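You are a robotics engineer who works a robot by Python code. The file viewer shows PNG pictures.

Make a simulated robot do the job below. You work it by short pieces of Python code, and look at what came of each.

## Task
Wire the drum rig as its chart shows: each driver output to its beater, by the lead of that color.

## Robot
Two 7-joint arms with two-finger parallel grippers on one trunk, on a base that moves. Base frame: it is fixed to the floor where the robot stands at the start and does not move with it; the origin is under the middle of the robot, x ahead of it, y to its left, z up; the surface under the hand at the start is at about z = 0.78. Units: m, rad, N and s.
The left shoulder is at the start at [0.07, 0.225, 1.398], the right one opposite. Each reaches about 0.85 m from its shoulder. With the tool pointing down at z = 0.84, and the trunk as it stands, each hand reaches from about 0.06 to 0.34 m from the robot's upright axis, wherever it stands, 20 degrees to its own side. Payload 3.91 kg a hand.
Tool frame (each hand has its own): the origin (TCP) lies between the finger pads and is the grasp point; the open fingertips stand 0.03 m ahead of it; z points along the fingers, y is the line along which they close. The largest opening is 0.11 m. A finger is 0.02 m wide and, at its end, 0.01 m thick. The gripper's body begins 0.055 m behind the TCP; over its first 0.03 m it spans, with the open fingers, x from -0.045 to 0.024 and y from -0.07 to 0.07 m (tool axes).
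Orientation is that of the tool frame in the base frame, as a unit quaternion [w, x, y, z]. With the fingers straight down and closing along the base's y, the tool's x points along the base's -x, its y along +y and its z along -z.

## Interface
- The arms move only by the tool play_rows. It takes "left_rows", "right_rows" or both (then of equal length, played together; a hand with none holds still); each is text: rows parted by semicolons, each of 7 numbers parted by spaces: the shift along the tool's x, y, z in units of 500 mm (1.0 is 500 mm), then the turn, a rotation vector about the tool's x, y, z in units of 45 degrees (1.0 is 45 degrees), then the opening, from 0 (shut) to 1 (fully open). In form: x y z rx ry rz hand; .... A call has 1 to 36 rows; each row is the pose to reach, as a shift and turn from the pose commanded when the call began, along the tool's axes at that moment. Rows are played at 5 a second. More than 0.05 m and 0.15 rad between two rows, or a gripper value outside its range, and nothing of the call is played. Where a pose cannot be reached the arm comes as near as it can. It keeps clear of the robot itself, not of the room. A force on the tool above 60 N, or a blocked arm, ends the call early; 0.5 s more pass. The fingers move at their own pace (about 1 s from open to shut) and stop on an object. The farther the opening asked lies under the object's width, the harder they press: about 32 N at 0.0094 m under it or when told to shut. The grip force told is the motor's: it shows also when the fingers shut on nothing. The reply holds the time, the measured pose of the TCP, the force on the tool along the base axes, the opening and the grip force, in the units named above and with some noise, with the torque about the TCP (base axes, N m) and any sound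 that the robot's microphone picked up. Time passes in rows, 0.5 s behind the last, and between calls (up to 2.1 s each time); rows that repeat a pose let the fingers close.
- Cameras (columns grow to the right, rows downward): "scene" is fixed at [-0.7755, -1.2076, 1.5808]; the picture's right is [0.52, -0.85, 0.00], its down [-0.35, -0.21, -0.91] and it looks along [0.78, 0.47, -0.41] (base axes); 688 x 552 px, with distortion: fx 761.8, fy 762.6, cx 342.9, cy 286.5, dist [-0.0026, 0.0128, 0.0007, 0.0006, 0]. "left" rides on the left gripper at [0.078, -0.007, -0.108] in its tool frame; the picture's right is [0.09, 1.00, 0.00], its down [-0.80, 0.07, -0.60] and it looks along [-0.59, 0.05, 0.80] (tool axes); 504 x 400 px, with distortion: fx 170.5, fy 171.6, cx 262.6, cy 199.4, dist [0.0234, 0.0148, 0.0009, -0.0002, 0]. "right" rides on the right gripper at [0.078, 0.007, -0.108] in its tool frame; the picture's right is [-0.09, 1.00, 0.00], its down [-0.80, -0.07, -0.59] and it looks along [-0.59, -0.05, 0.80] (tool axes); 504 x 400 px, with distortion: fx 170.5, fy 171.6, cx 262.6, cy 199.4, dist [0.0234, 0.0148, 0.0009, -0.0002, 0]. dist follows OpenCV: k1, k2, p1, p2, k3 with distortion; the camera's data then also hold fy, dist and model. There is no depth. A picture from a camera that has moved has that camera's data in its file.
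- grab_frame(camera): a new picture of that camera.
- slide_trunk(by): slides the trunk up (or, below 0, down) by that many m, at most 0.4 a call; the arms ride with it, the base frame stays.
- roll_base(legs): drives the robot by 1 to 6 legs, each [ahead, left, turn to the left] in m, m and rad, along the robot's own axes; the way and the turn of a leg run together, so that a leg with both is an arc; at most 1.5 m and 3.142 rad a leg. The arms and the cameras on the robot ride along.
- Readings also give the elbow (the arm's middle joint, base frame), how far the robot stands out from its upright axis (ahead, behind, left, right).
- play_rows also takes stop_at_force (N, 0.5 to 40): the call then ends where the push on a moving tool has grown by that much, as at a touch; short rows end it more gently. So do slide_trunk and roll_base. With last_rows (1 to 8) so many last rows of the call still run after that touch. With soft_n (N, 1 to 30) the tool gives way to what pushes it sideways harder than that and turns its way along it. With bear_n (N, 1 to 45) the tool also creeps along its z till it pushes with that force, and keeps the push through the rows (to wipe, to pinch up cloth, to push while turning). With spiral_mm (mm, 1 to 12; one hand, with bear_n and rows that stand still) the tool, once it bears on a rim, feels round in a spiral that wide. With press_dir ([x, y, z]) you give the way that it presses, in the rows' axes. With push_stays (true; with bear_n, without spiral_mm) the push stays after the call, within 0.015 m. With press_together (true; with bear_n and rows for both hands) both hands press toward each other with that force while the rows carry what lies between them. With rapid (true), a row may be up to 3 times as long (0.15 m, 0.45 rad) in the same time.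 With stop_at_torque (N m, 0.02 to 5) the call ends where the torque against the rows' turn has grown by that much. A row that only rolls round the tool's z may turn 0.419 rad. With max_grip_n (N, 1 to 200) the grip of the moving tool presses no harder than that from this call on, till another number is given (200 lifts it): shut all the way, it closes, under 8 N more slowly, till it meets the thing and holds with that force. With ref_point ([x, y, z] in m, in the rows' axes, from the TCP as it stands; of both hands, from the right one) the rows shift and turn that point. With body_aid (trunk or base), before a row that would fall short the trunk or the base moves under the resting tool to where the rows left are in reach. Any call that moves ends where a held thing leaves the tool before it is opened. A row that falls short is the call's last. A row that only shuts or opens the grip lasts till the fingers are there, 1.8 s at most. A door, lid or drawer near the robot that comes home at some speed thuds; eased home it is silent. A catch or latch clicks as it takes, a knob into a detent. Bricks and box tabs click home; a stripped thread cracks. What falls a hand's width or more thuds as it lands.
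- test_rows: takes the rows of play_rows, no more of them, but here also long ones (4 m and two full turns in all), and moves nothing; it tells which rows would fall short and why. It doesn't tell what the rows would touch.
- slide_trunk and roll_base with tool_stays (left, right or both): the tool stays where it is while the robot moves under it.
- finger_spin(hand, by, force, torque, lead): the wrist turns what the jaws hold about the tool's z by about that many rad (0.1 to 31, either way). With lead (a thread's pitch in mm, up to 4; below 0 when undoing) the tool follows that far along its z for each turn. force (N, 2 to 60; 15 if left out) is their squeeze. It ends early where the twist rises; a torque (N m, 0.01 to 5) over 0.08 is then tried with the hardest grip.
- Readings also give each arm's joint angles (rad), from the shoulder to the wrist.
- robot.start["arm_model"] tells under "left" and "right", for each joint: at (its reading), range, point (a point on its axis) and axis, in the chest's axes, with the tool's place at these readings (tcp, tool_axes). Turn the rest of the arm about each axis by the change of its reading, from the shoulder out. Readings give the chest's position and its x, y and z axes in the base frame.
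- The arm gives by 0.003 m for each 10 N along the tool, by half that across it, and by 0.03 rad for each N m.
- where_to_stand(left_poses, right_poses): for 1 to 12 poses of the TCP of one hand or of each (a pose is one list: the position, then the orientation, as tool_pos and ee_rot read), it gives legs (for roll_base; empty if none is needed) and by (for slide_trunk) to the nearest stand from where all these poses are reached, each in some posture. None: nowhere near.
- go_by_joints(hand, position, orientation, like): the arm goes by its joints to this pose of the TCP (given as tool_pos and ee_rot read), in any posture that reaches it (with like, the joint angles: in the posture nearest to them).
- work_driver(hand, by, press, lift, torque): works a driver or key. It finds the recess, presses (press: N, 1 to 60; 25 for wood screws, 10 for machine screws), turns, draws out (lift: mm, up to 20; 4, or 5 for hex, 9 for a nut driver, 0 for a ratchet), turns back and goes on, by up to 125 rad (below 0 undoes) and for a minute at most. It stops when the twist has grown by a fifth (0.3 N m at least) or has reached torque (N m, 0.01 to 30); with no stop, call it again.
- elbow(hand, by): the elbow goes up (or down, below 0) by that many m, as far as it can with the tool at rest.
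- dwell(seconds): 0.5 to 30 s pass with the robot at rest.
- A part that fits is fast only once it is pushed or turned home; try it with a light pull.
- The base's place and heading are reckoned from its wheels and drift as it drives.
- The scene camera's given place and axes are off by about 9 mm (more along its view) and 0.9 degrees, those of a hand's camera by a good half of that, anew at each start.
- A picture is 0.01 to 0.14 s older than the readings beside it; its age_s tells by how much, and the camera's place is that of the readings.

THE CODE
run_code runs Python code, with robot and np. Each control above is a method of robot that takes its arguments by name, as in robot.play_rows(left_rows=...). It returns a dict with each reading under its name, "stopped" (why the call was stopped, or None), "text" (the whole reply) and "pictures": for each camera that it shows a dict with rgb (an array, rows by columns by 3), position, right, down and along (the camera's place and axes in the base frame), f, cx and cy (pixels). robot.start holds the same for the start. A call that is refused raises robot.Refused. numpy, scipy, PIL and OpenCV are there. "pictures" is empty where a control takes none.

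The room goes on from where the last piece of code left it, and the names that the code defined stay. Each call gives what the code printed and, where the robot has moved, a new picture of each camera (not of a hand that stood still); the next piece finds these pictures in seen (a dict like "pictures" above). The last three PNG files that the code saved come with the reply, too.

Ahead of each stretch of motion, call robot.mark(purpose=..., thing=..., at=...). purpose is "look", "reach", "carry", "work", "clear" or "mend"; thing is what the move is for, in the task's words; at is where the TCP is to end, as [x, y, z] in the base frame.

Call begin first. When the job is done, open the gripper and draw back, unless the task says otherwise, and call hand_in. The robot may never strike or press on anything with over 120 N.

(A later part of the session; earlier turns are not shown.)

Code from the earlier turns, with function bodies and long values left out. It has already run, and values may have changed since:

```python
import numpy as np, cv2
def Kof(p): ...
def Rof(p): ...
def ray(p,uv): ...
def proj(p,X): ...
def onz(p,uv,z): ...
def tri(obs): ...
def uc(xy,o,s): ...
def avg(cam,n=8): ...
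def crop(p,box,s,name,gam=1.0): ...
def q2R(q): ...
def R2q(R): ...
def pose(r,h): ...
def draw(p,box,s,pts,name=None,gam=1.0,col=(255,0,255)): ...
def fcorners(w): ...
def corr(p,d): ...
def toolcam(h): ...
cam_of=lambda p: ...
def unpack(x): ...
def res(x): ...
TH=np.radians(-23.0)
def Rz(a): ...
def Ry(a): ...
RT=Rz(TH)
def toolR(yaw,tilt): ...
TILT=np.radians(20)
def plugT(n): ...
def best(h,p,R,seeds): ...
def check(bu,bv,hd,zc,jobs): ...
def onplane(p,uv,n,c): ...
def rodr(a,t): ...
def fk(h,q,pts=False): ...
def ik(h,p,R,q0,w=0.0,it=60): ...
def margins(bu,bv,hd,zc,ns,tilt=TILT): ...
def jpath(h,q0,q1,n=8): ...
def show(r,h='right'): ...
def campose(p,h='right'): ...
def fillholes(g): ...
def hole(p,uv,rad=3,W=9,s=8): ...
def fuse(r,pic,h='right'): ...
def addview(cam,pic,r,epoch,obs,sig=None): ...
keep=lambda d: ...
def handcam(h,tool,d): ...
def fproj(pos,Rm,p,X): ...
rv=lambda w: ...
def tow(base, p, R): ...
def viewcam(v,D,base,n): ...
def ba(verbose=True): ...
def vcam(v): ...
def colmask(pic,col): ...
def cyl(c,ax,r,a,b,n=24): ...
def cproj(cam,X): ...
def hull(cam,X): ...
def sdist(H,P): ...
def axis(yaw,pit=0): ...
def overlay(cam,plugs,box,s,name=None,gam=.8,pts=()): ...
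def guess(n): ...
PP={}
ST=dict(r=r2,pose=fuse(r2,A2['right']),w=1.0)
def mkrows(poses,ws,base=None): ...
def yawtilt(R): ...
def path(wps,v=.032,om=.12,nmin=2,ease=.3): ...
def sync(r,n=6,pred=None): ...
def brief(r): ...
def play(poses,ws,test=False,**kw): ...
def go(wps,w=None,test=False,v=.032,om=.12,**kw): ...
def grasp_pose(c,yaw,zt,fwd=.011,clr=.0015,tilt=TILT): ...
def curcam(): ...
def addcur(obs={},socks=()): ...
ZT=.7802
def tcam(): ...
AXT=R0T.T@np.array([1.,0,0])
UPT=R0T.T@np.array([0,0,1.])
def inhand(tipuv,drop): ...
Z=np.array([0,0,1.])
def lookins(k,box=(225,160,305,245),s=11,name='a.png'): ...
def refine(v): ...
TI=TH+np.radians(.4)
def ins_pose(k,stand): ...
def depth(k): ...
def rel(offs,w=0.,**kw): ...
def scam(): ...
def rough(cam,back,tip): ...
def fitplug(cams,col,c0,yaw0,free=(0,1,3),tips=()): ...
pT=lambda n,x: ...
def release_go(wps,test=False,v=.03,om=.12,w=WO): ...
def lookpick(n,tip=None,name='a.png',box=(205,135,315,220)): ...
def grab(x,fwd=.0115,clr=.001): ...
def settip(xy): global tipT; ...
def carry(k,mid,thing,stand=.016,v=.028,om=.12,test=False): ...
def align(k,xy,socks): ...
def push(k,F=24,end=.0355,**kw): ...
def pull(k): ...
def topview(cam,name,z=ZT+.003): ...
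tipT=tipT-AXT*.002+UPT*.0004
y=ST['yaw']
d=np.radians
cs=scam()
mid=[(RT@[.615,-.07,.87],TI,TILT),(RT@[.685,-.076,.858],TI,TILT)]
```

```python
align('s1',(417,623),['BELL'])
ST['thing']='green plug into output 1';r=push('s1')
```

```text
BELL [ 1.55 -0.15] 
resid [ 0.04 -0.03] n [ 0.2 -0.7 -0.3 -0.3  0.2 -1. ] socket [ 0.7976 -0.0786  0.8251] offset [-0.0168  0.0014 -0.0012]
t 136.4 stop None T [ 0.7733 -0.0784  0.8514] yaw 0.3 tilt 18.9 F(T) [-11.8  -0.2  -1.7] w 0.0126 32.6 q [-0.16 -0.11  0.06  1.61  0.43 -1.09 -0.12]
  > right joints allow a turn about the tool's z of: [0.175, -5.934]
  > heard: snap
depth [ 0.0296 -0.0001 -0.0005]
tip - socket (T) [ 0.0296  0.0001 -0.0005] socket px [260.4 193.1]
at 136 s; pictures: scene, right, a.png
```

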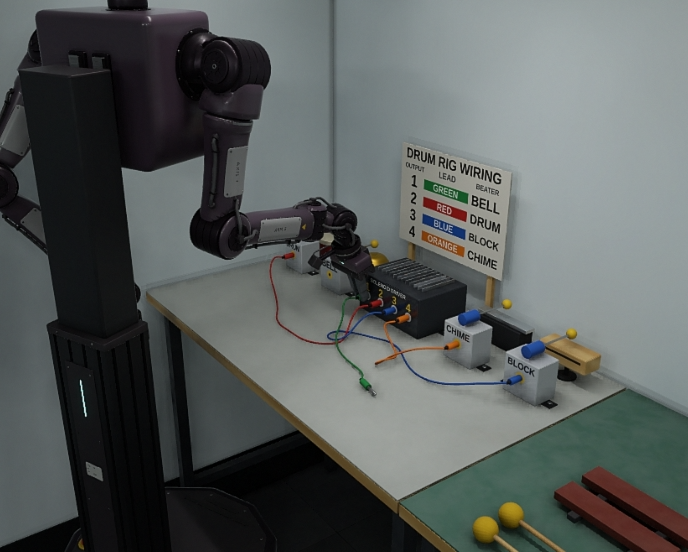

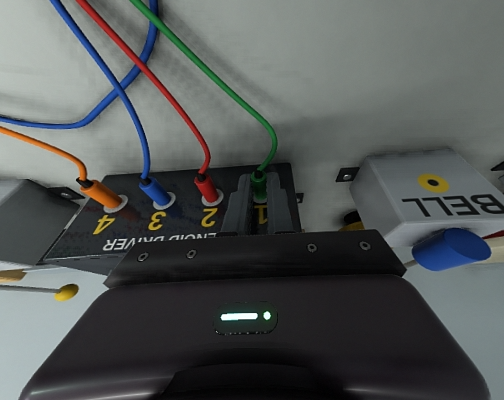

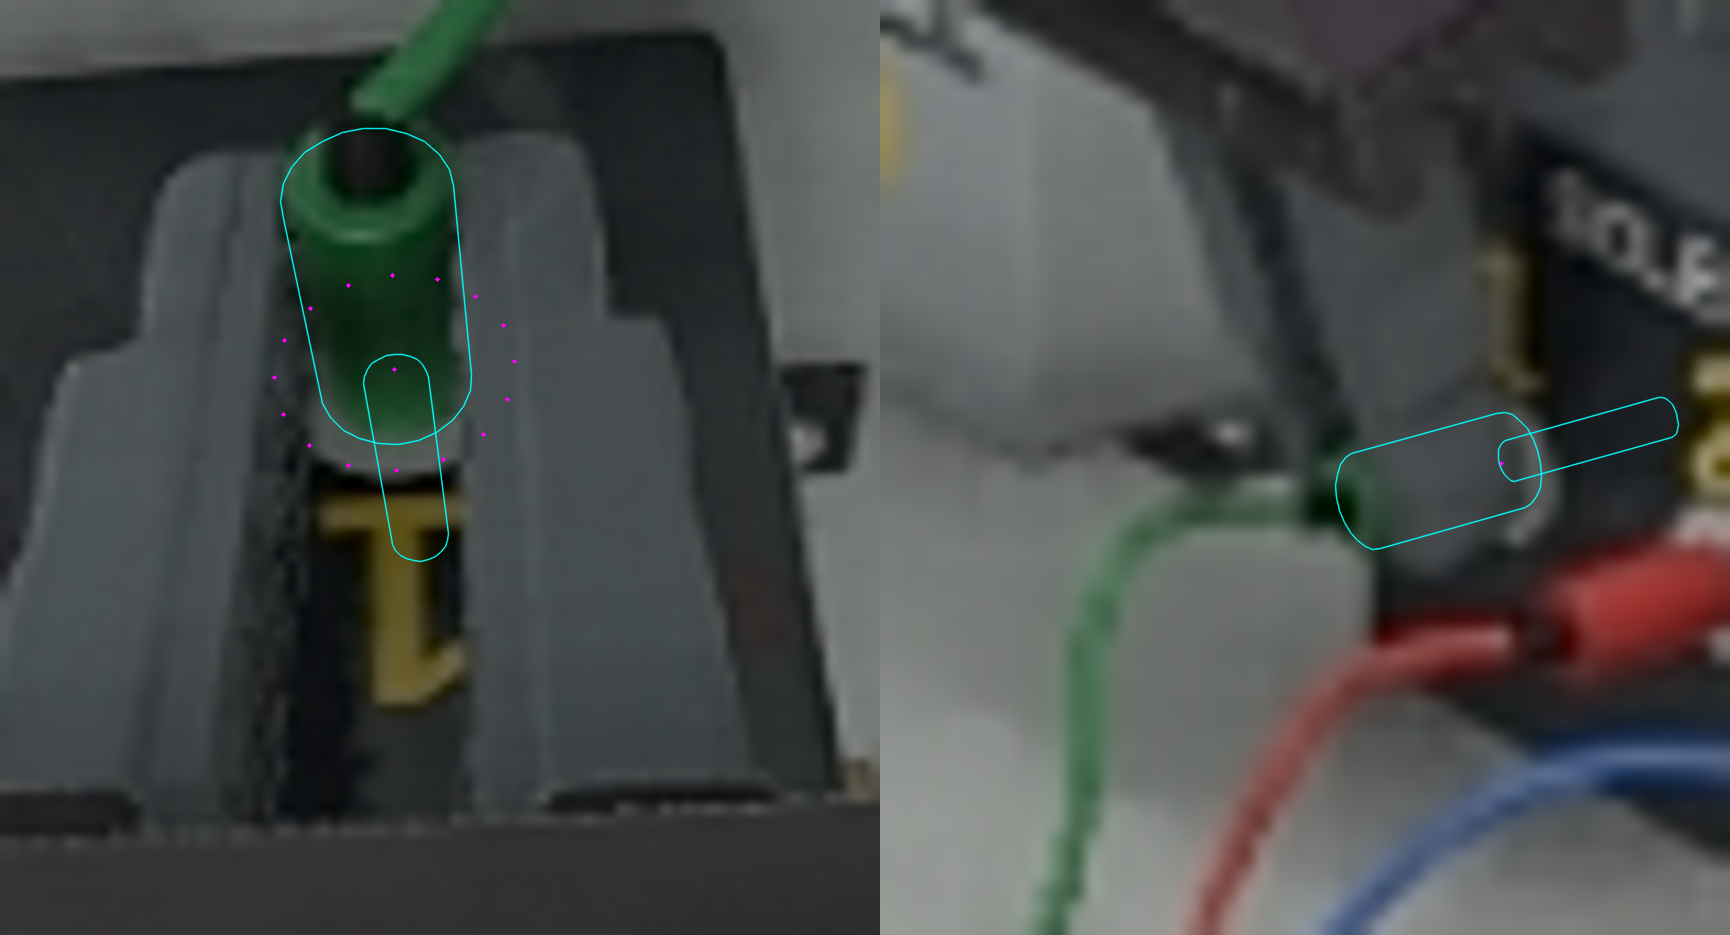

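```python
ok=pull('s1')
cs=scam();c,yaw=rough(cs,(362.5,380.5),(374.5,396));PP['g1']=fitplug([cs],'g',c,yaw);pT('g1',PP['g1'])
overlay(cs,[(PP['g1'][:3],axis(PP['g1'][3]))],(340,355,400,410),18,'a.png');
```

```text
t 137.3 stop None T [ 0.7732 -0.0785  0.8508] yaw 0.3 tilt 19.7 F(T) [ 4.7  0.4 -5.3] w 0.0126 31.5 q [-0.18 -0.12  0.05  1.63  0.43 -1.06 -0.11]
  > right joints allow a turn about the tool's z of: [0.0, -5.934]
pull 4.7 N, depth 0.0296 -> 0.03
g1 [ 0.5795 -0.3526  0.7872] yaw -102.4 tip [ 0.5706 -0.3926  0.7872]
at 137 s; pictures: scene, a.png
```

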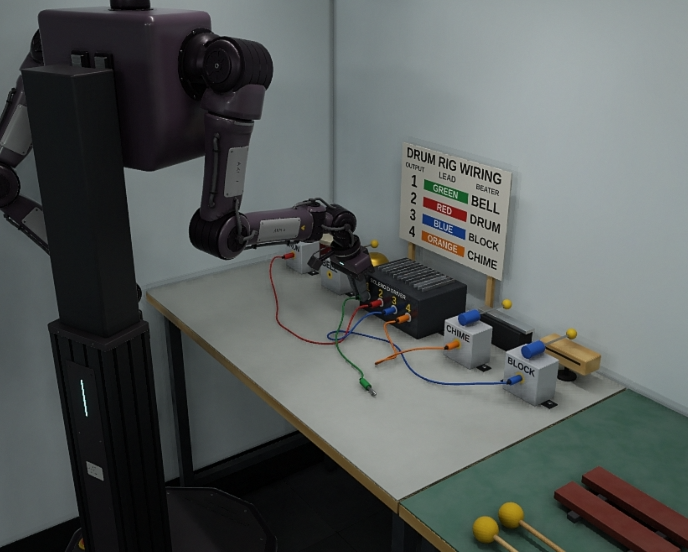

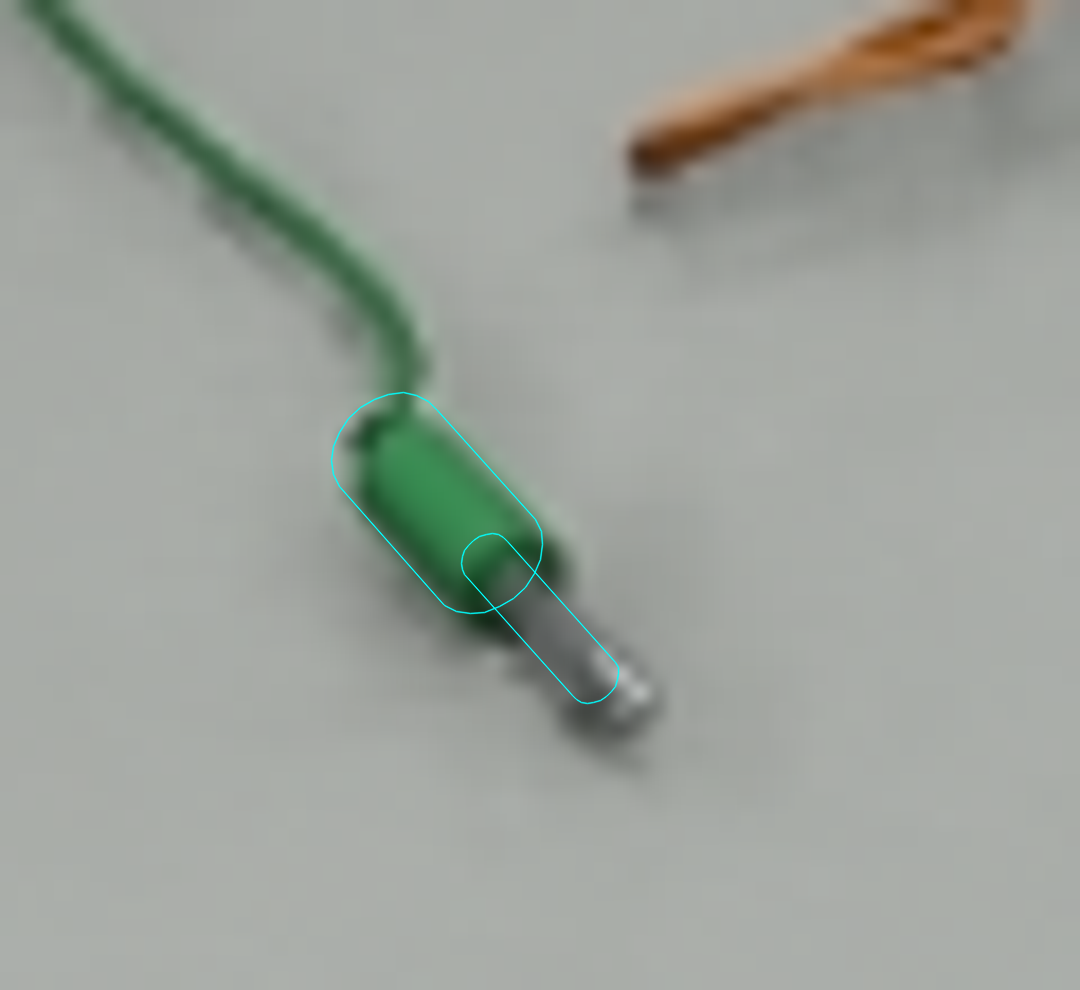

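```python
PP['g1']=fitplug([cs],'g',PP['g1'][:3],PP['g1'][3],tips=[(cs,uc((630,705),(340,355),18))]*4);pT('g1',PP['g1'])
c,yaw=PP['g1'][:3],PP['g1'][3];yaw=(yaw-TH+np.pi)%(2*np.pi)-np.pi+TH;pg=grasp_pose(c,yaw,ZT,clr=.001)
wps=[(RT@[.70,-.12,.895],TH-.3,TILT),(pg+Z*.06+RT@[.015,.03,0],yaw+.2,TILT),(pg+Z*.017,yaw,TILT)]
release_go(wps,test=True,om=.135)
robot.mark(purpose='reach',thing='green lead, second plug',at=pg.tolist())
r=release_go(wps,om=.135);x=lookpick('g1')
```

```text
g1 [ 0.578  -0.3582  0.7872] yaw -100.1 tip [ 0.5708 -0.3986  0.7872]
20 every row is in reach
t 142.8 stop None T [ 0.5759 -0.3458  0.8302] yaw -100.1 tilt 19.8 F(T) [ 0.5 -0.2 -0.2] w 0.0294 0.1 q [-0.55 -0.13  0.42  1.79  0.69 -1.21  1.06]
  > right joints allow a turn about the tool's z of: [0.175, -6.283]
g1 before [ 0.578  -0.3582  0.7872] yaw -100.1 tip [ 0.5708 -0.3986  0.7872]
g1 now [ 0.5779 -0.3585  0.7872] yaw -99.9 tip [ 0.5709 -0.3989  0.7872]
at 143 s; pictures: scene, right, a.png
```

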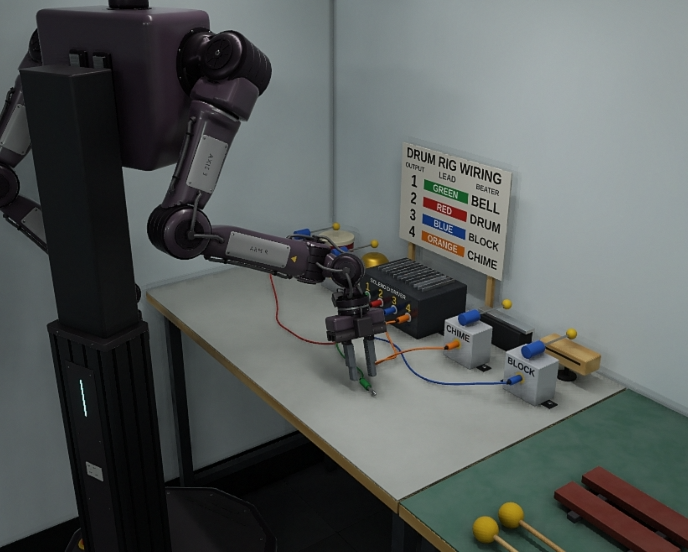

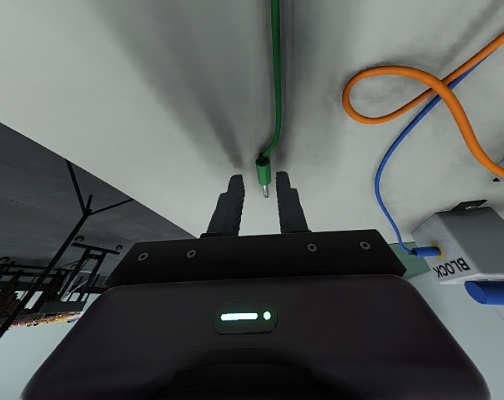

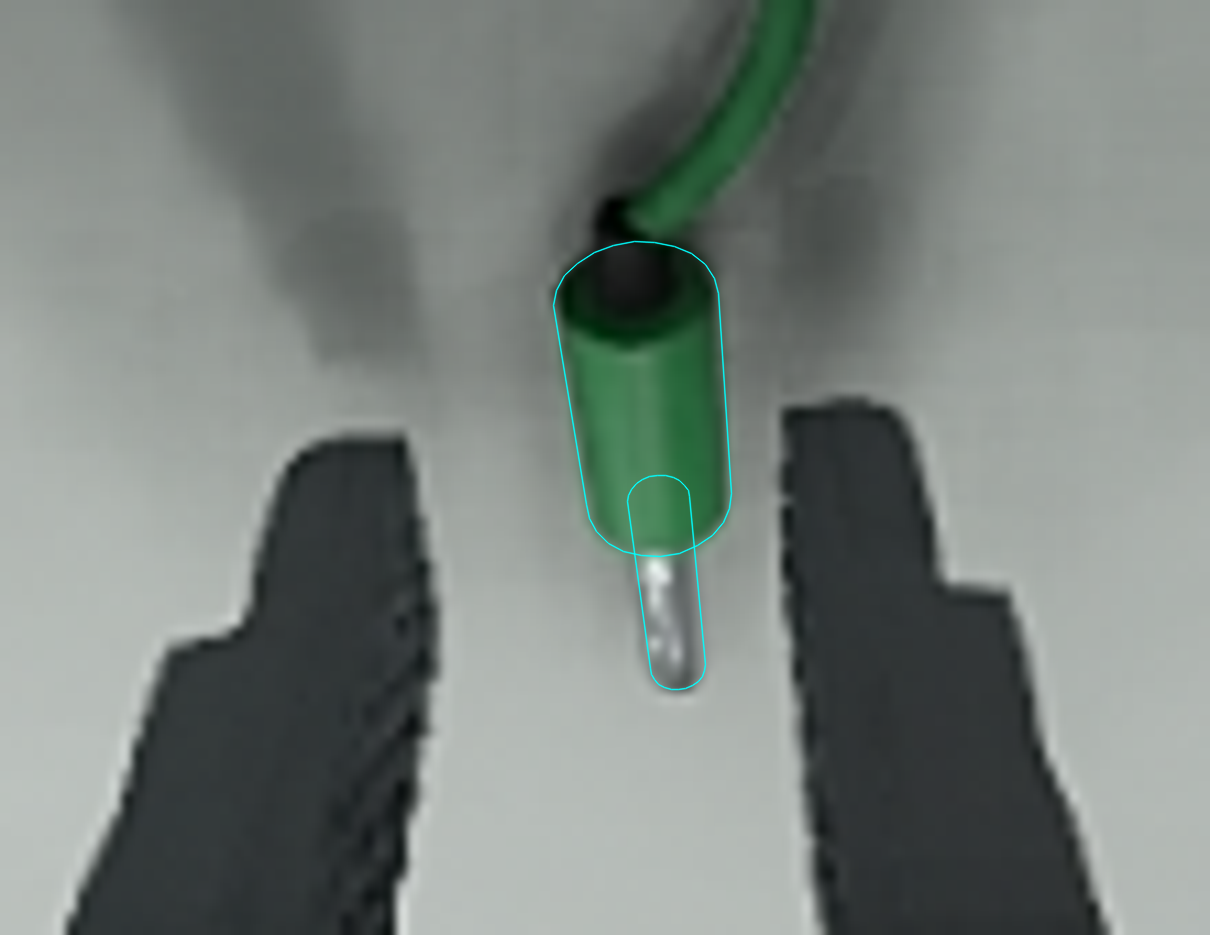

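```python
r=grab(x,clr=.0008)
```

```text
t 144.9 stop None T [ 0.5811 -0.3492  0.8124] yaw -100.0 tilt 20.1 F(T) [ 0.4 -0.2  0.4] w 0.0125 32.8 q [-0.51 -0.14  0.45  1.72  0.65 -1.16  1.08]
  > right joints allow a turn about the tool's z of: [0.175, -6.283]
aim z 0.812610980056834 read 0.8123 fused 0.8123732834730083
at 145 s; pictures: scene, right, a.png
```

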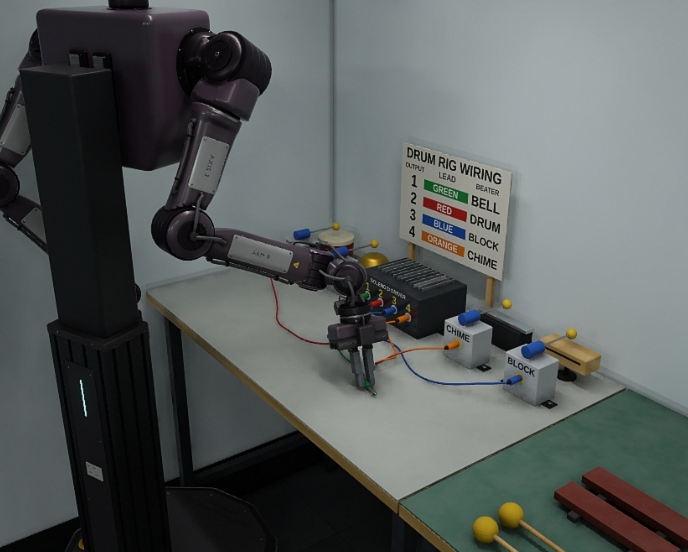

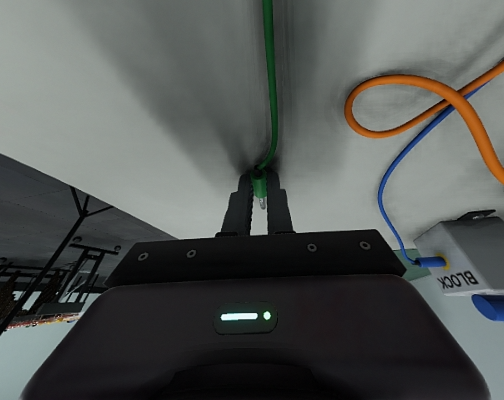

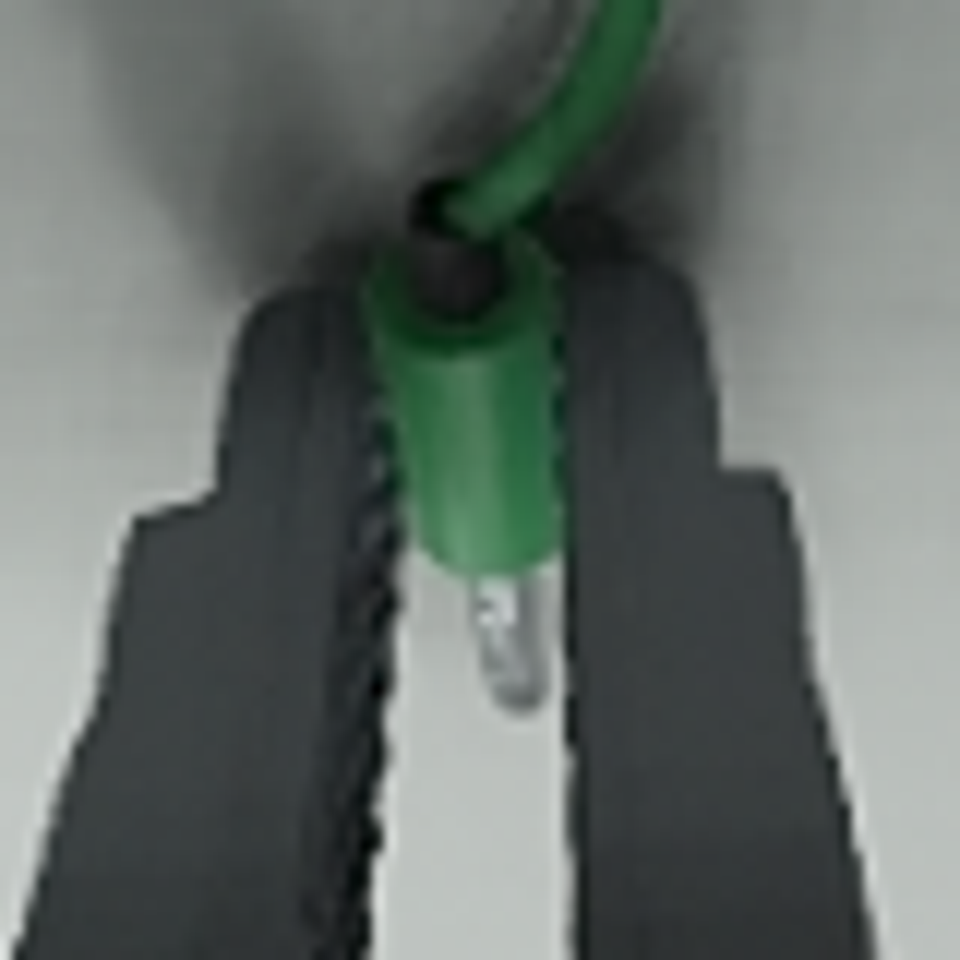

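```python
settip((521,715));tipT=tipT-AXT*.002+UPT*.0004;y=ST['yaw']
mid=[(RT@[.586,-.335,.85],y+.03,TILT),(RT@[.61,-.2,.925],TH-d(70),TILT),(RT@[.635,-.02,.925],TH-d(28),TILT),(RT@[.69,.072,.868],TI-.04,TILT)]
go(mid+[(ins_pose('BELL',.016),TI,TILT),(ins_pose('BELL',-.038),TI,TILT)],0.,test=True)
r=carry('BELL',mid,'green lead to the BELL beater',v=.027)
```

```text
tip in hand [ 0.0541 -0.0001 -0.0261]
23 rows every row is in reach
t 150.1 stop None T [0.7296 0.0832 0.8487] yaw 0.6 tilt 19.8 F(T) [ 0.1 -0.9 -0.1] w 0.0125 31.9 q [ 0.13  0.25 -0.73  1.46  0.14 -1.24  1.  ]
  > right joints allow a turn about the tool's z of: [1.745, -6.283]
tip - socket (T) [-0.0157  0.002  -0.0021] socket px [262.  215.5]
at 150 s; pictures: scene, right, a.png
```

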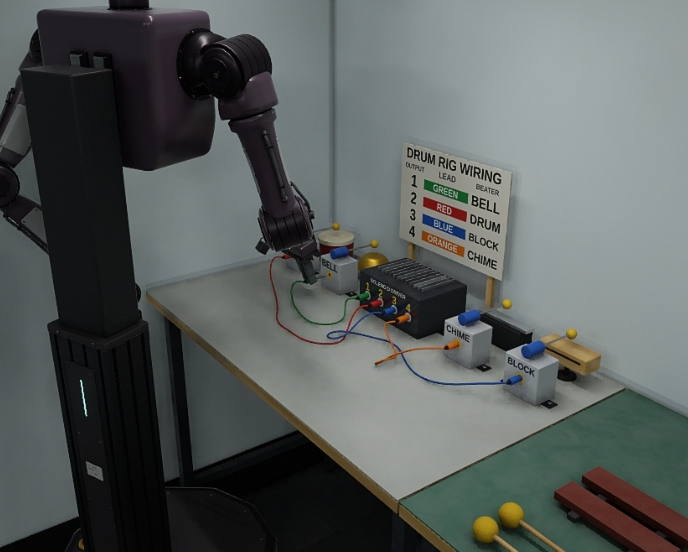

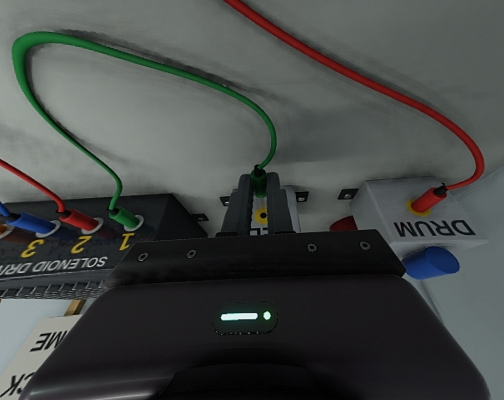

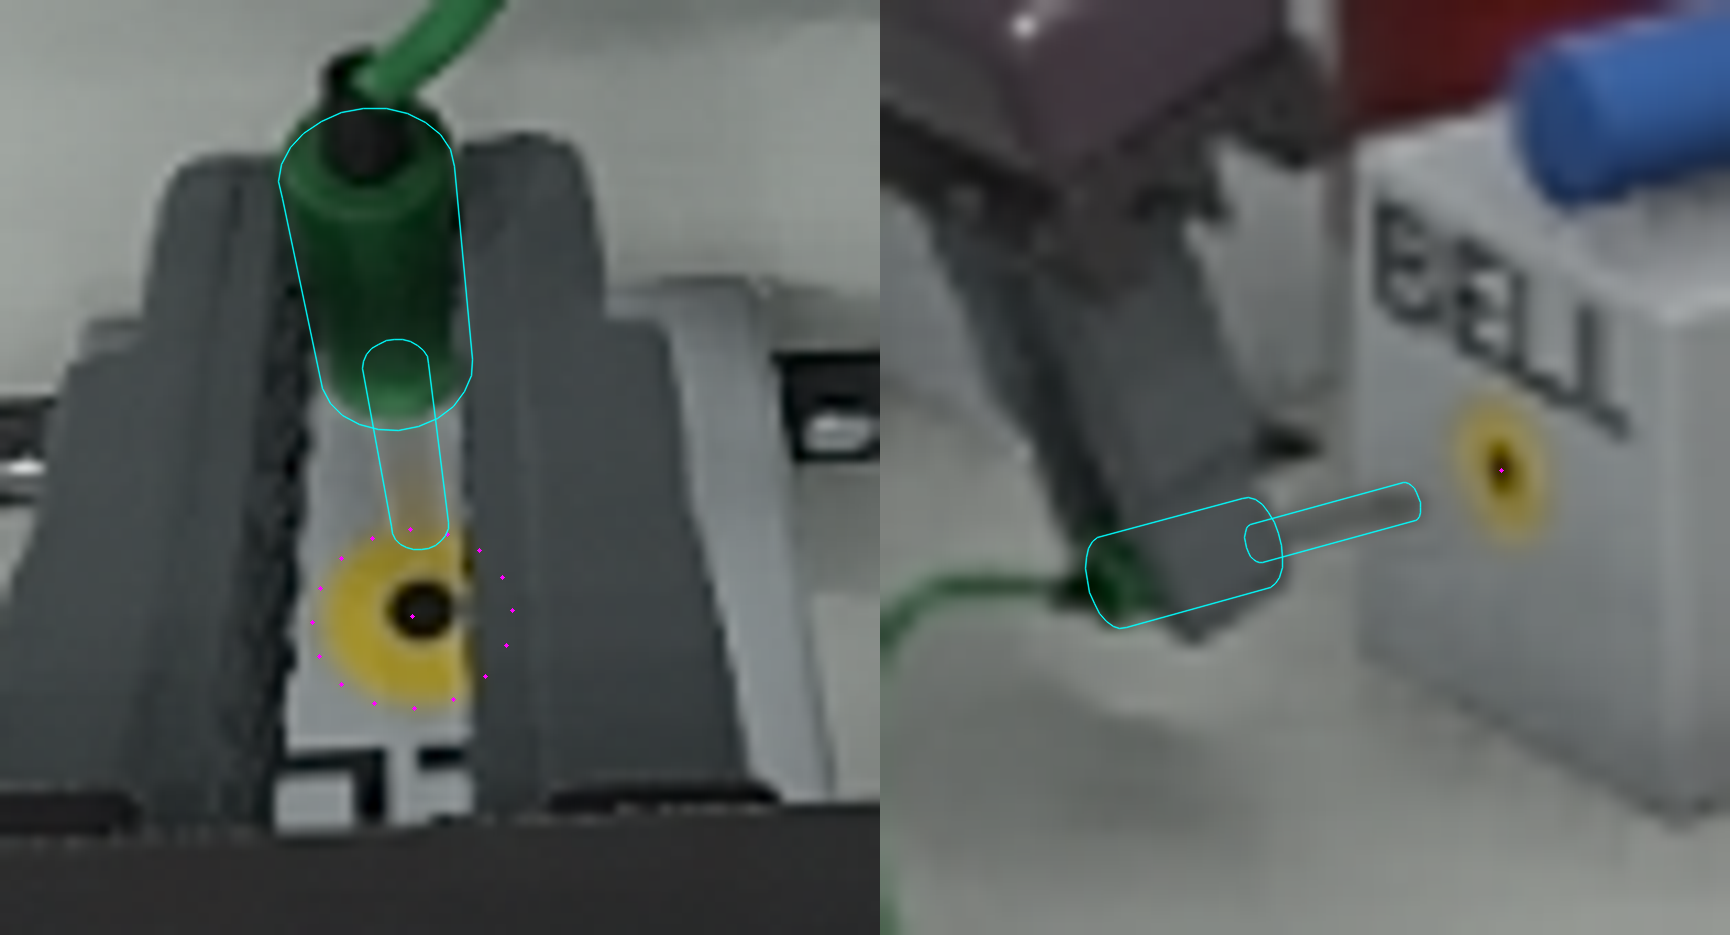

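```python
align('BELL',(421,610),[])
ST['thing']='green plug into the BELL socket';r=push('BELL')
```

```text
resid [-0.11  0.07] n [-0.1 -0.7  0.3 -0.2 -0.2 -0.3] socket [0.7972 0.0817 0.825 ] offset [-0.0154  0.0012 -0.0017]
t 153.7 stop None T [0.7746 0.0815 0.8512] yaw 0.5 tilt 19.7 F(T) [-8.5 -1.4  0.9] w 0.0125 32.1 q [ 0.19  0.19 -0.62  1.35  0.06 -1.21  0.95]
  > right joints allow a turn about the tool's z of: [1.571, -6.283]
  > heard: snap
depth [ 0.0294 -0.0002  0.0002]
tip - socket (T) [0.0294 0.     0.0002] socket px [260.6 191.6]
at 154 s; pictures: scene, right, a.png
```

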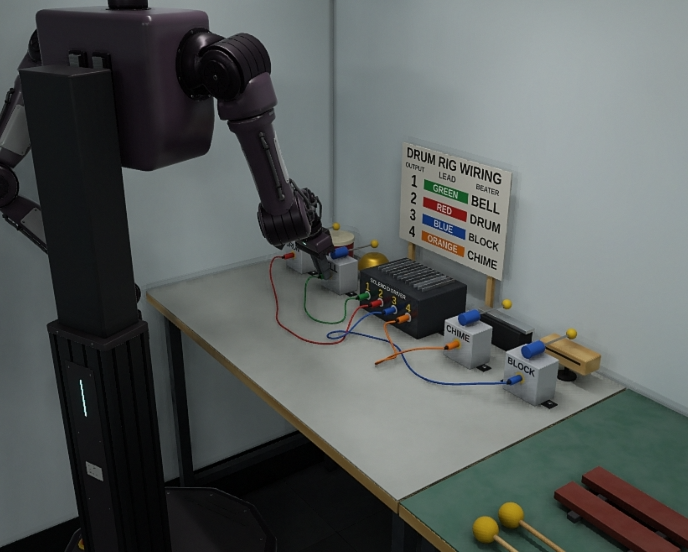

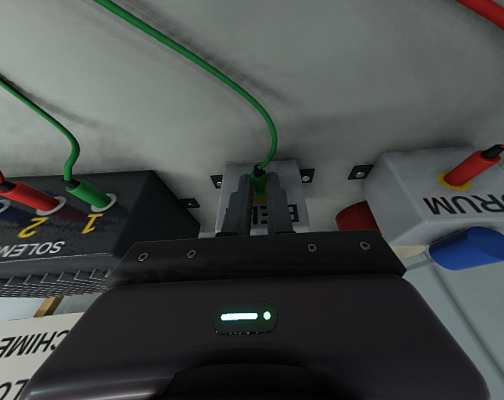

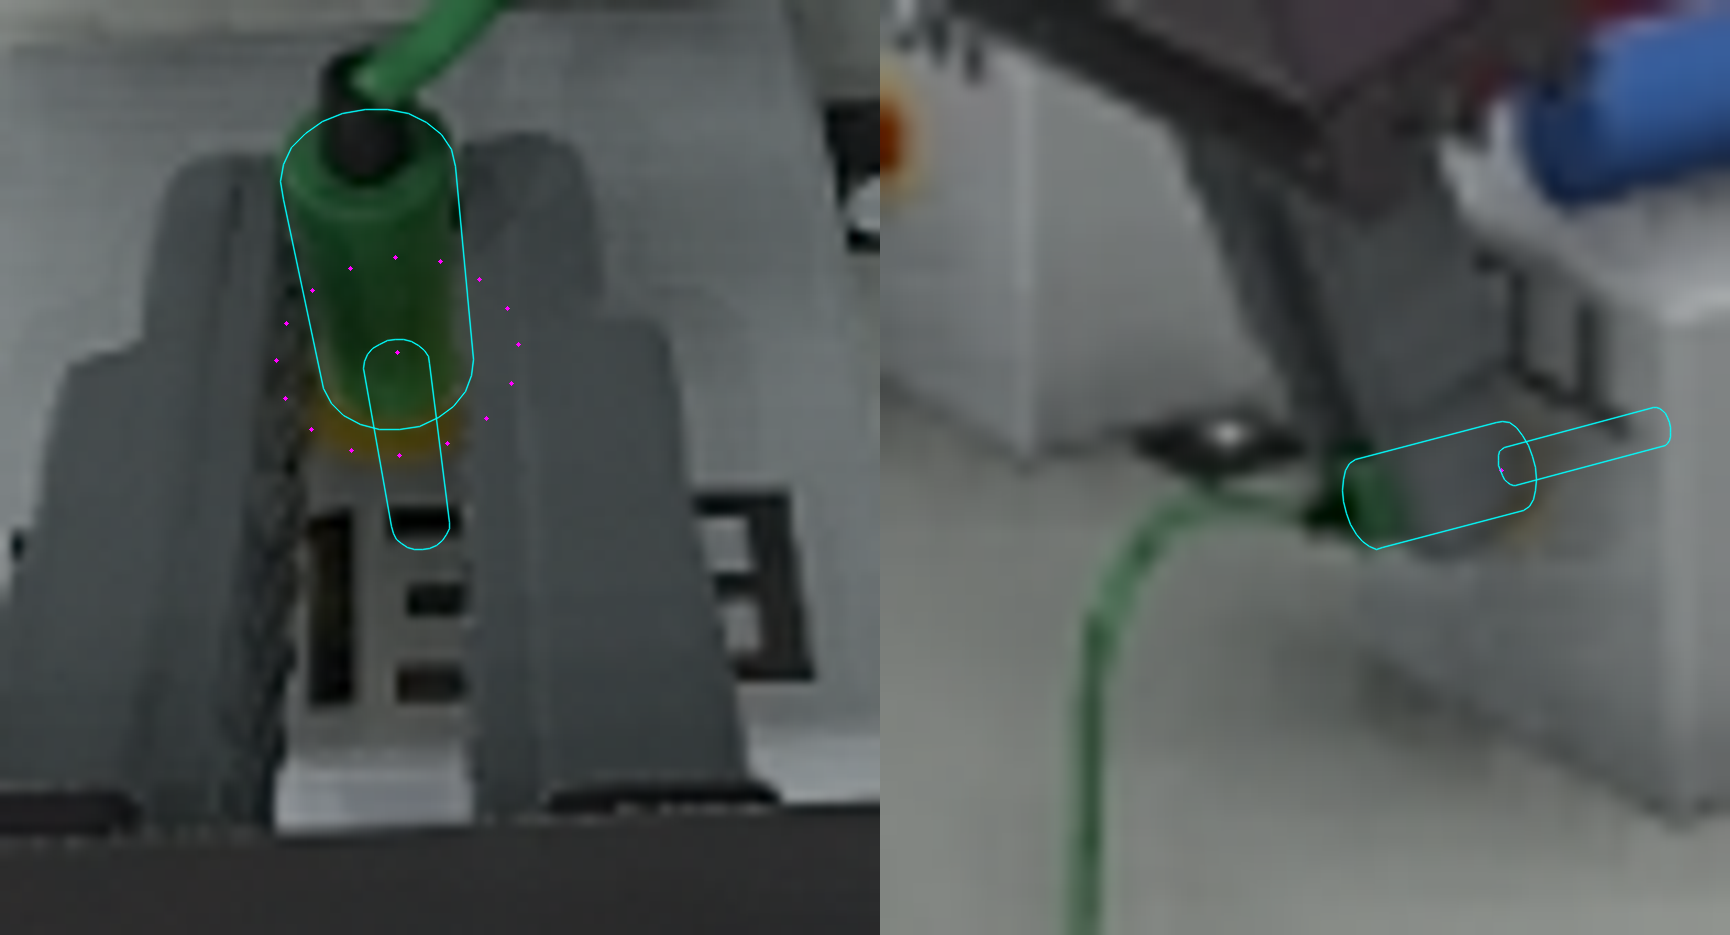

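```python
ok=pull('BELL')
if ok:
    pe=RT@[.62,.02,.96];wps=[(RT@[.71,.07,.915],TI,TILT),(pe,TI,TILT)]
    release_go(wps,test=True,w=1.)
    robot.mark(purpose='clear',thing='green plug in the BELL socket',at=pe.tolist())
    r=release_go(wps,w=1.)
    cs=scam();crop(cs,(260,220,580,420),4,'a.png',.8);crop(ST['pic'],(40,90,440,260),4,'b.png',.8)
```

```text
t 154.5 stop None T [0.7745 0.0814 0.851 ] yaw 0.2 tilt 20.0 F(T) [ 4.2 -0.2 -1.8] w 0.0125 32.4 q [ 0.18  0.2  -0.63  1.36  0.08 -1.2   0.95]
  > right joints allow a turn about the tool's z of: [1.571, -6.283]
pull 4.2 N, depth 0.0294 -> 0.0294
11 every row is in reach
t 157.6 stop None T [0.62   0.0176 0.9617] yaw 0.5 tilt 20.1 F(T) [-0.5  0.7  0.5] w 0.1094 0.0 q [-0.02  0.64 -0.94  2.14  0.28 -1.54  1.16]
  > right joints allow a turn about the tool's z of: [2.618, -5.236]
at 158 s; pictures: scene, right, a.png, b.png
```

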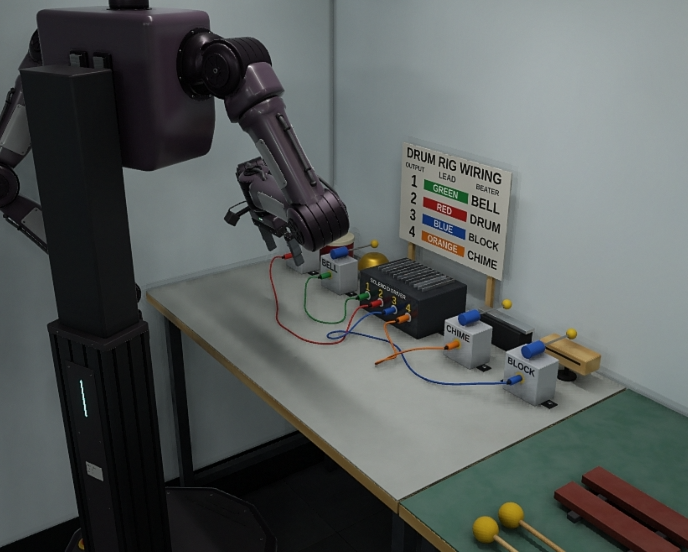

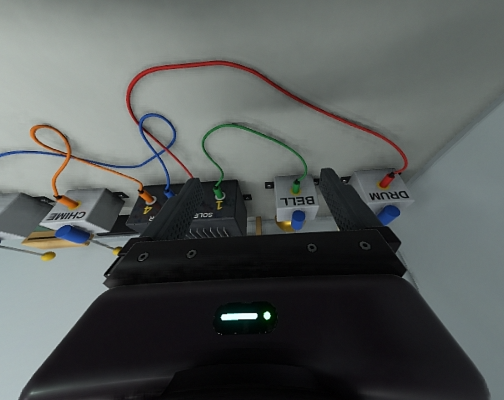

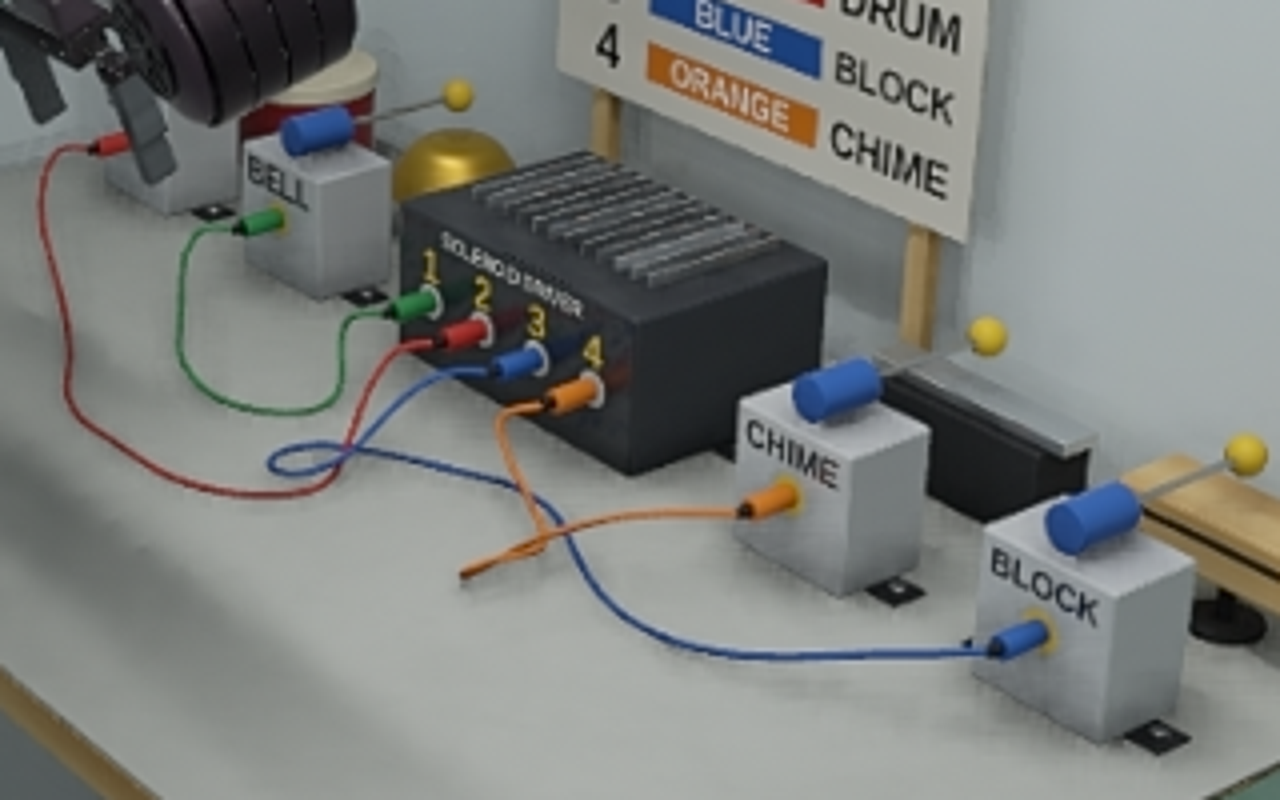

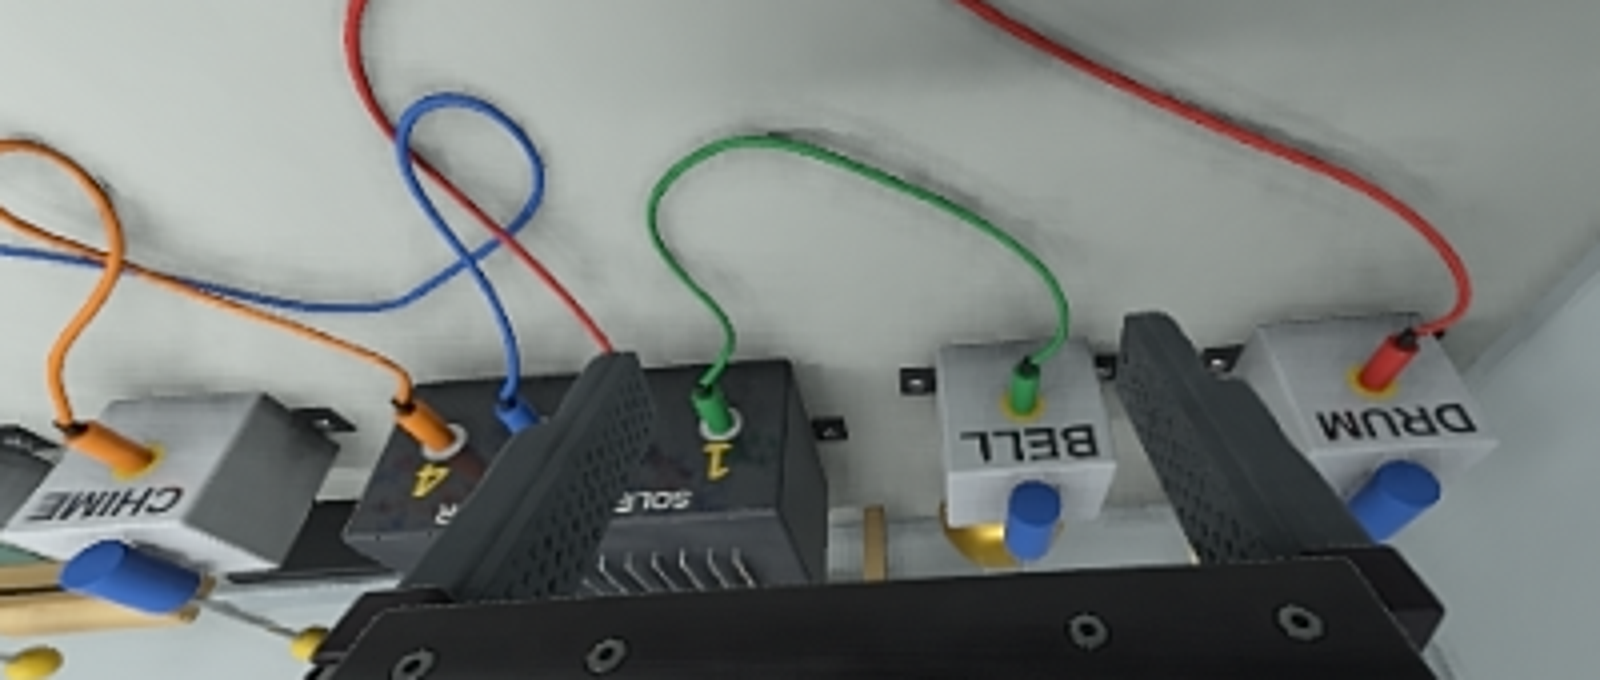

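Request:
hand_in()

```text
Handed in.
```

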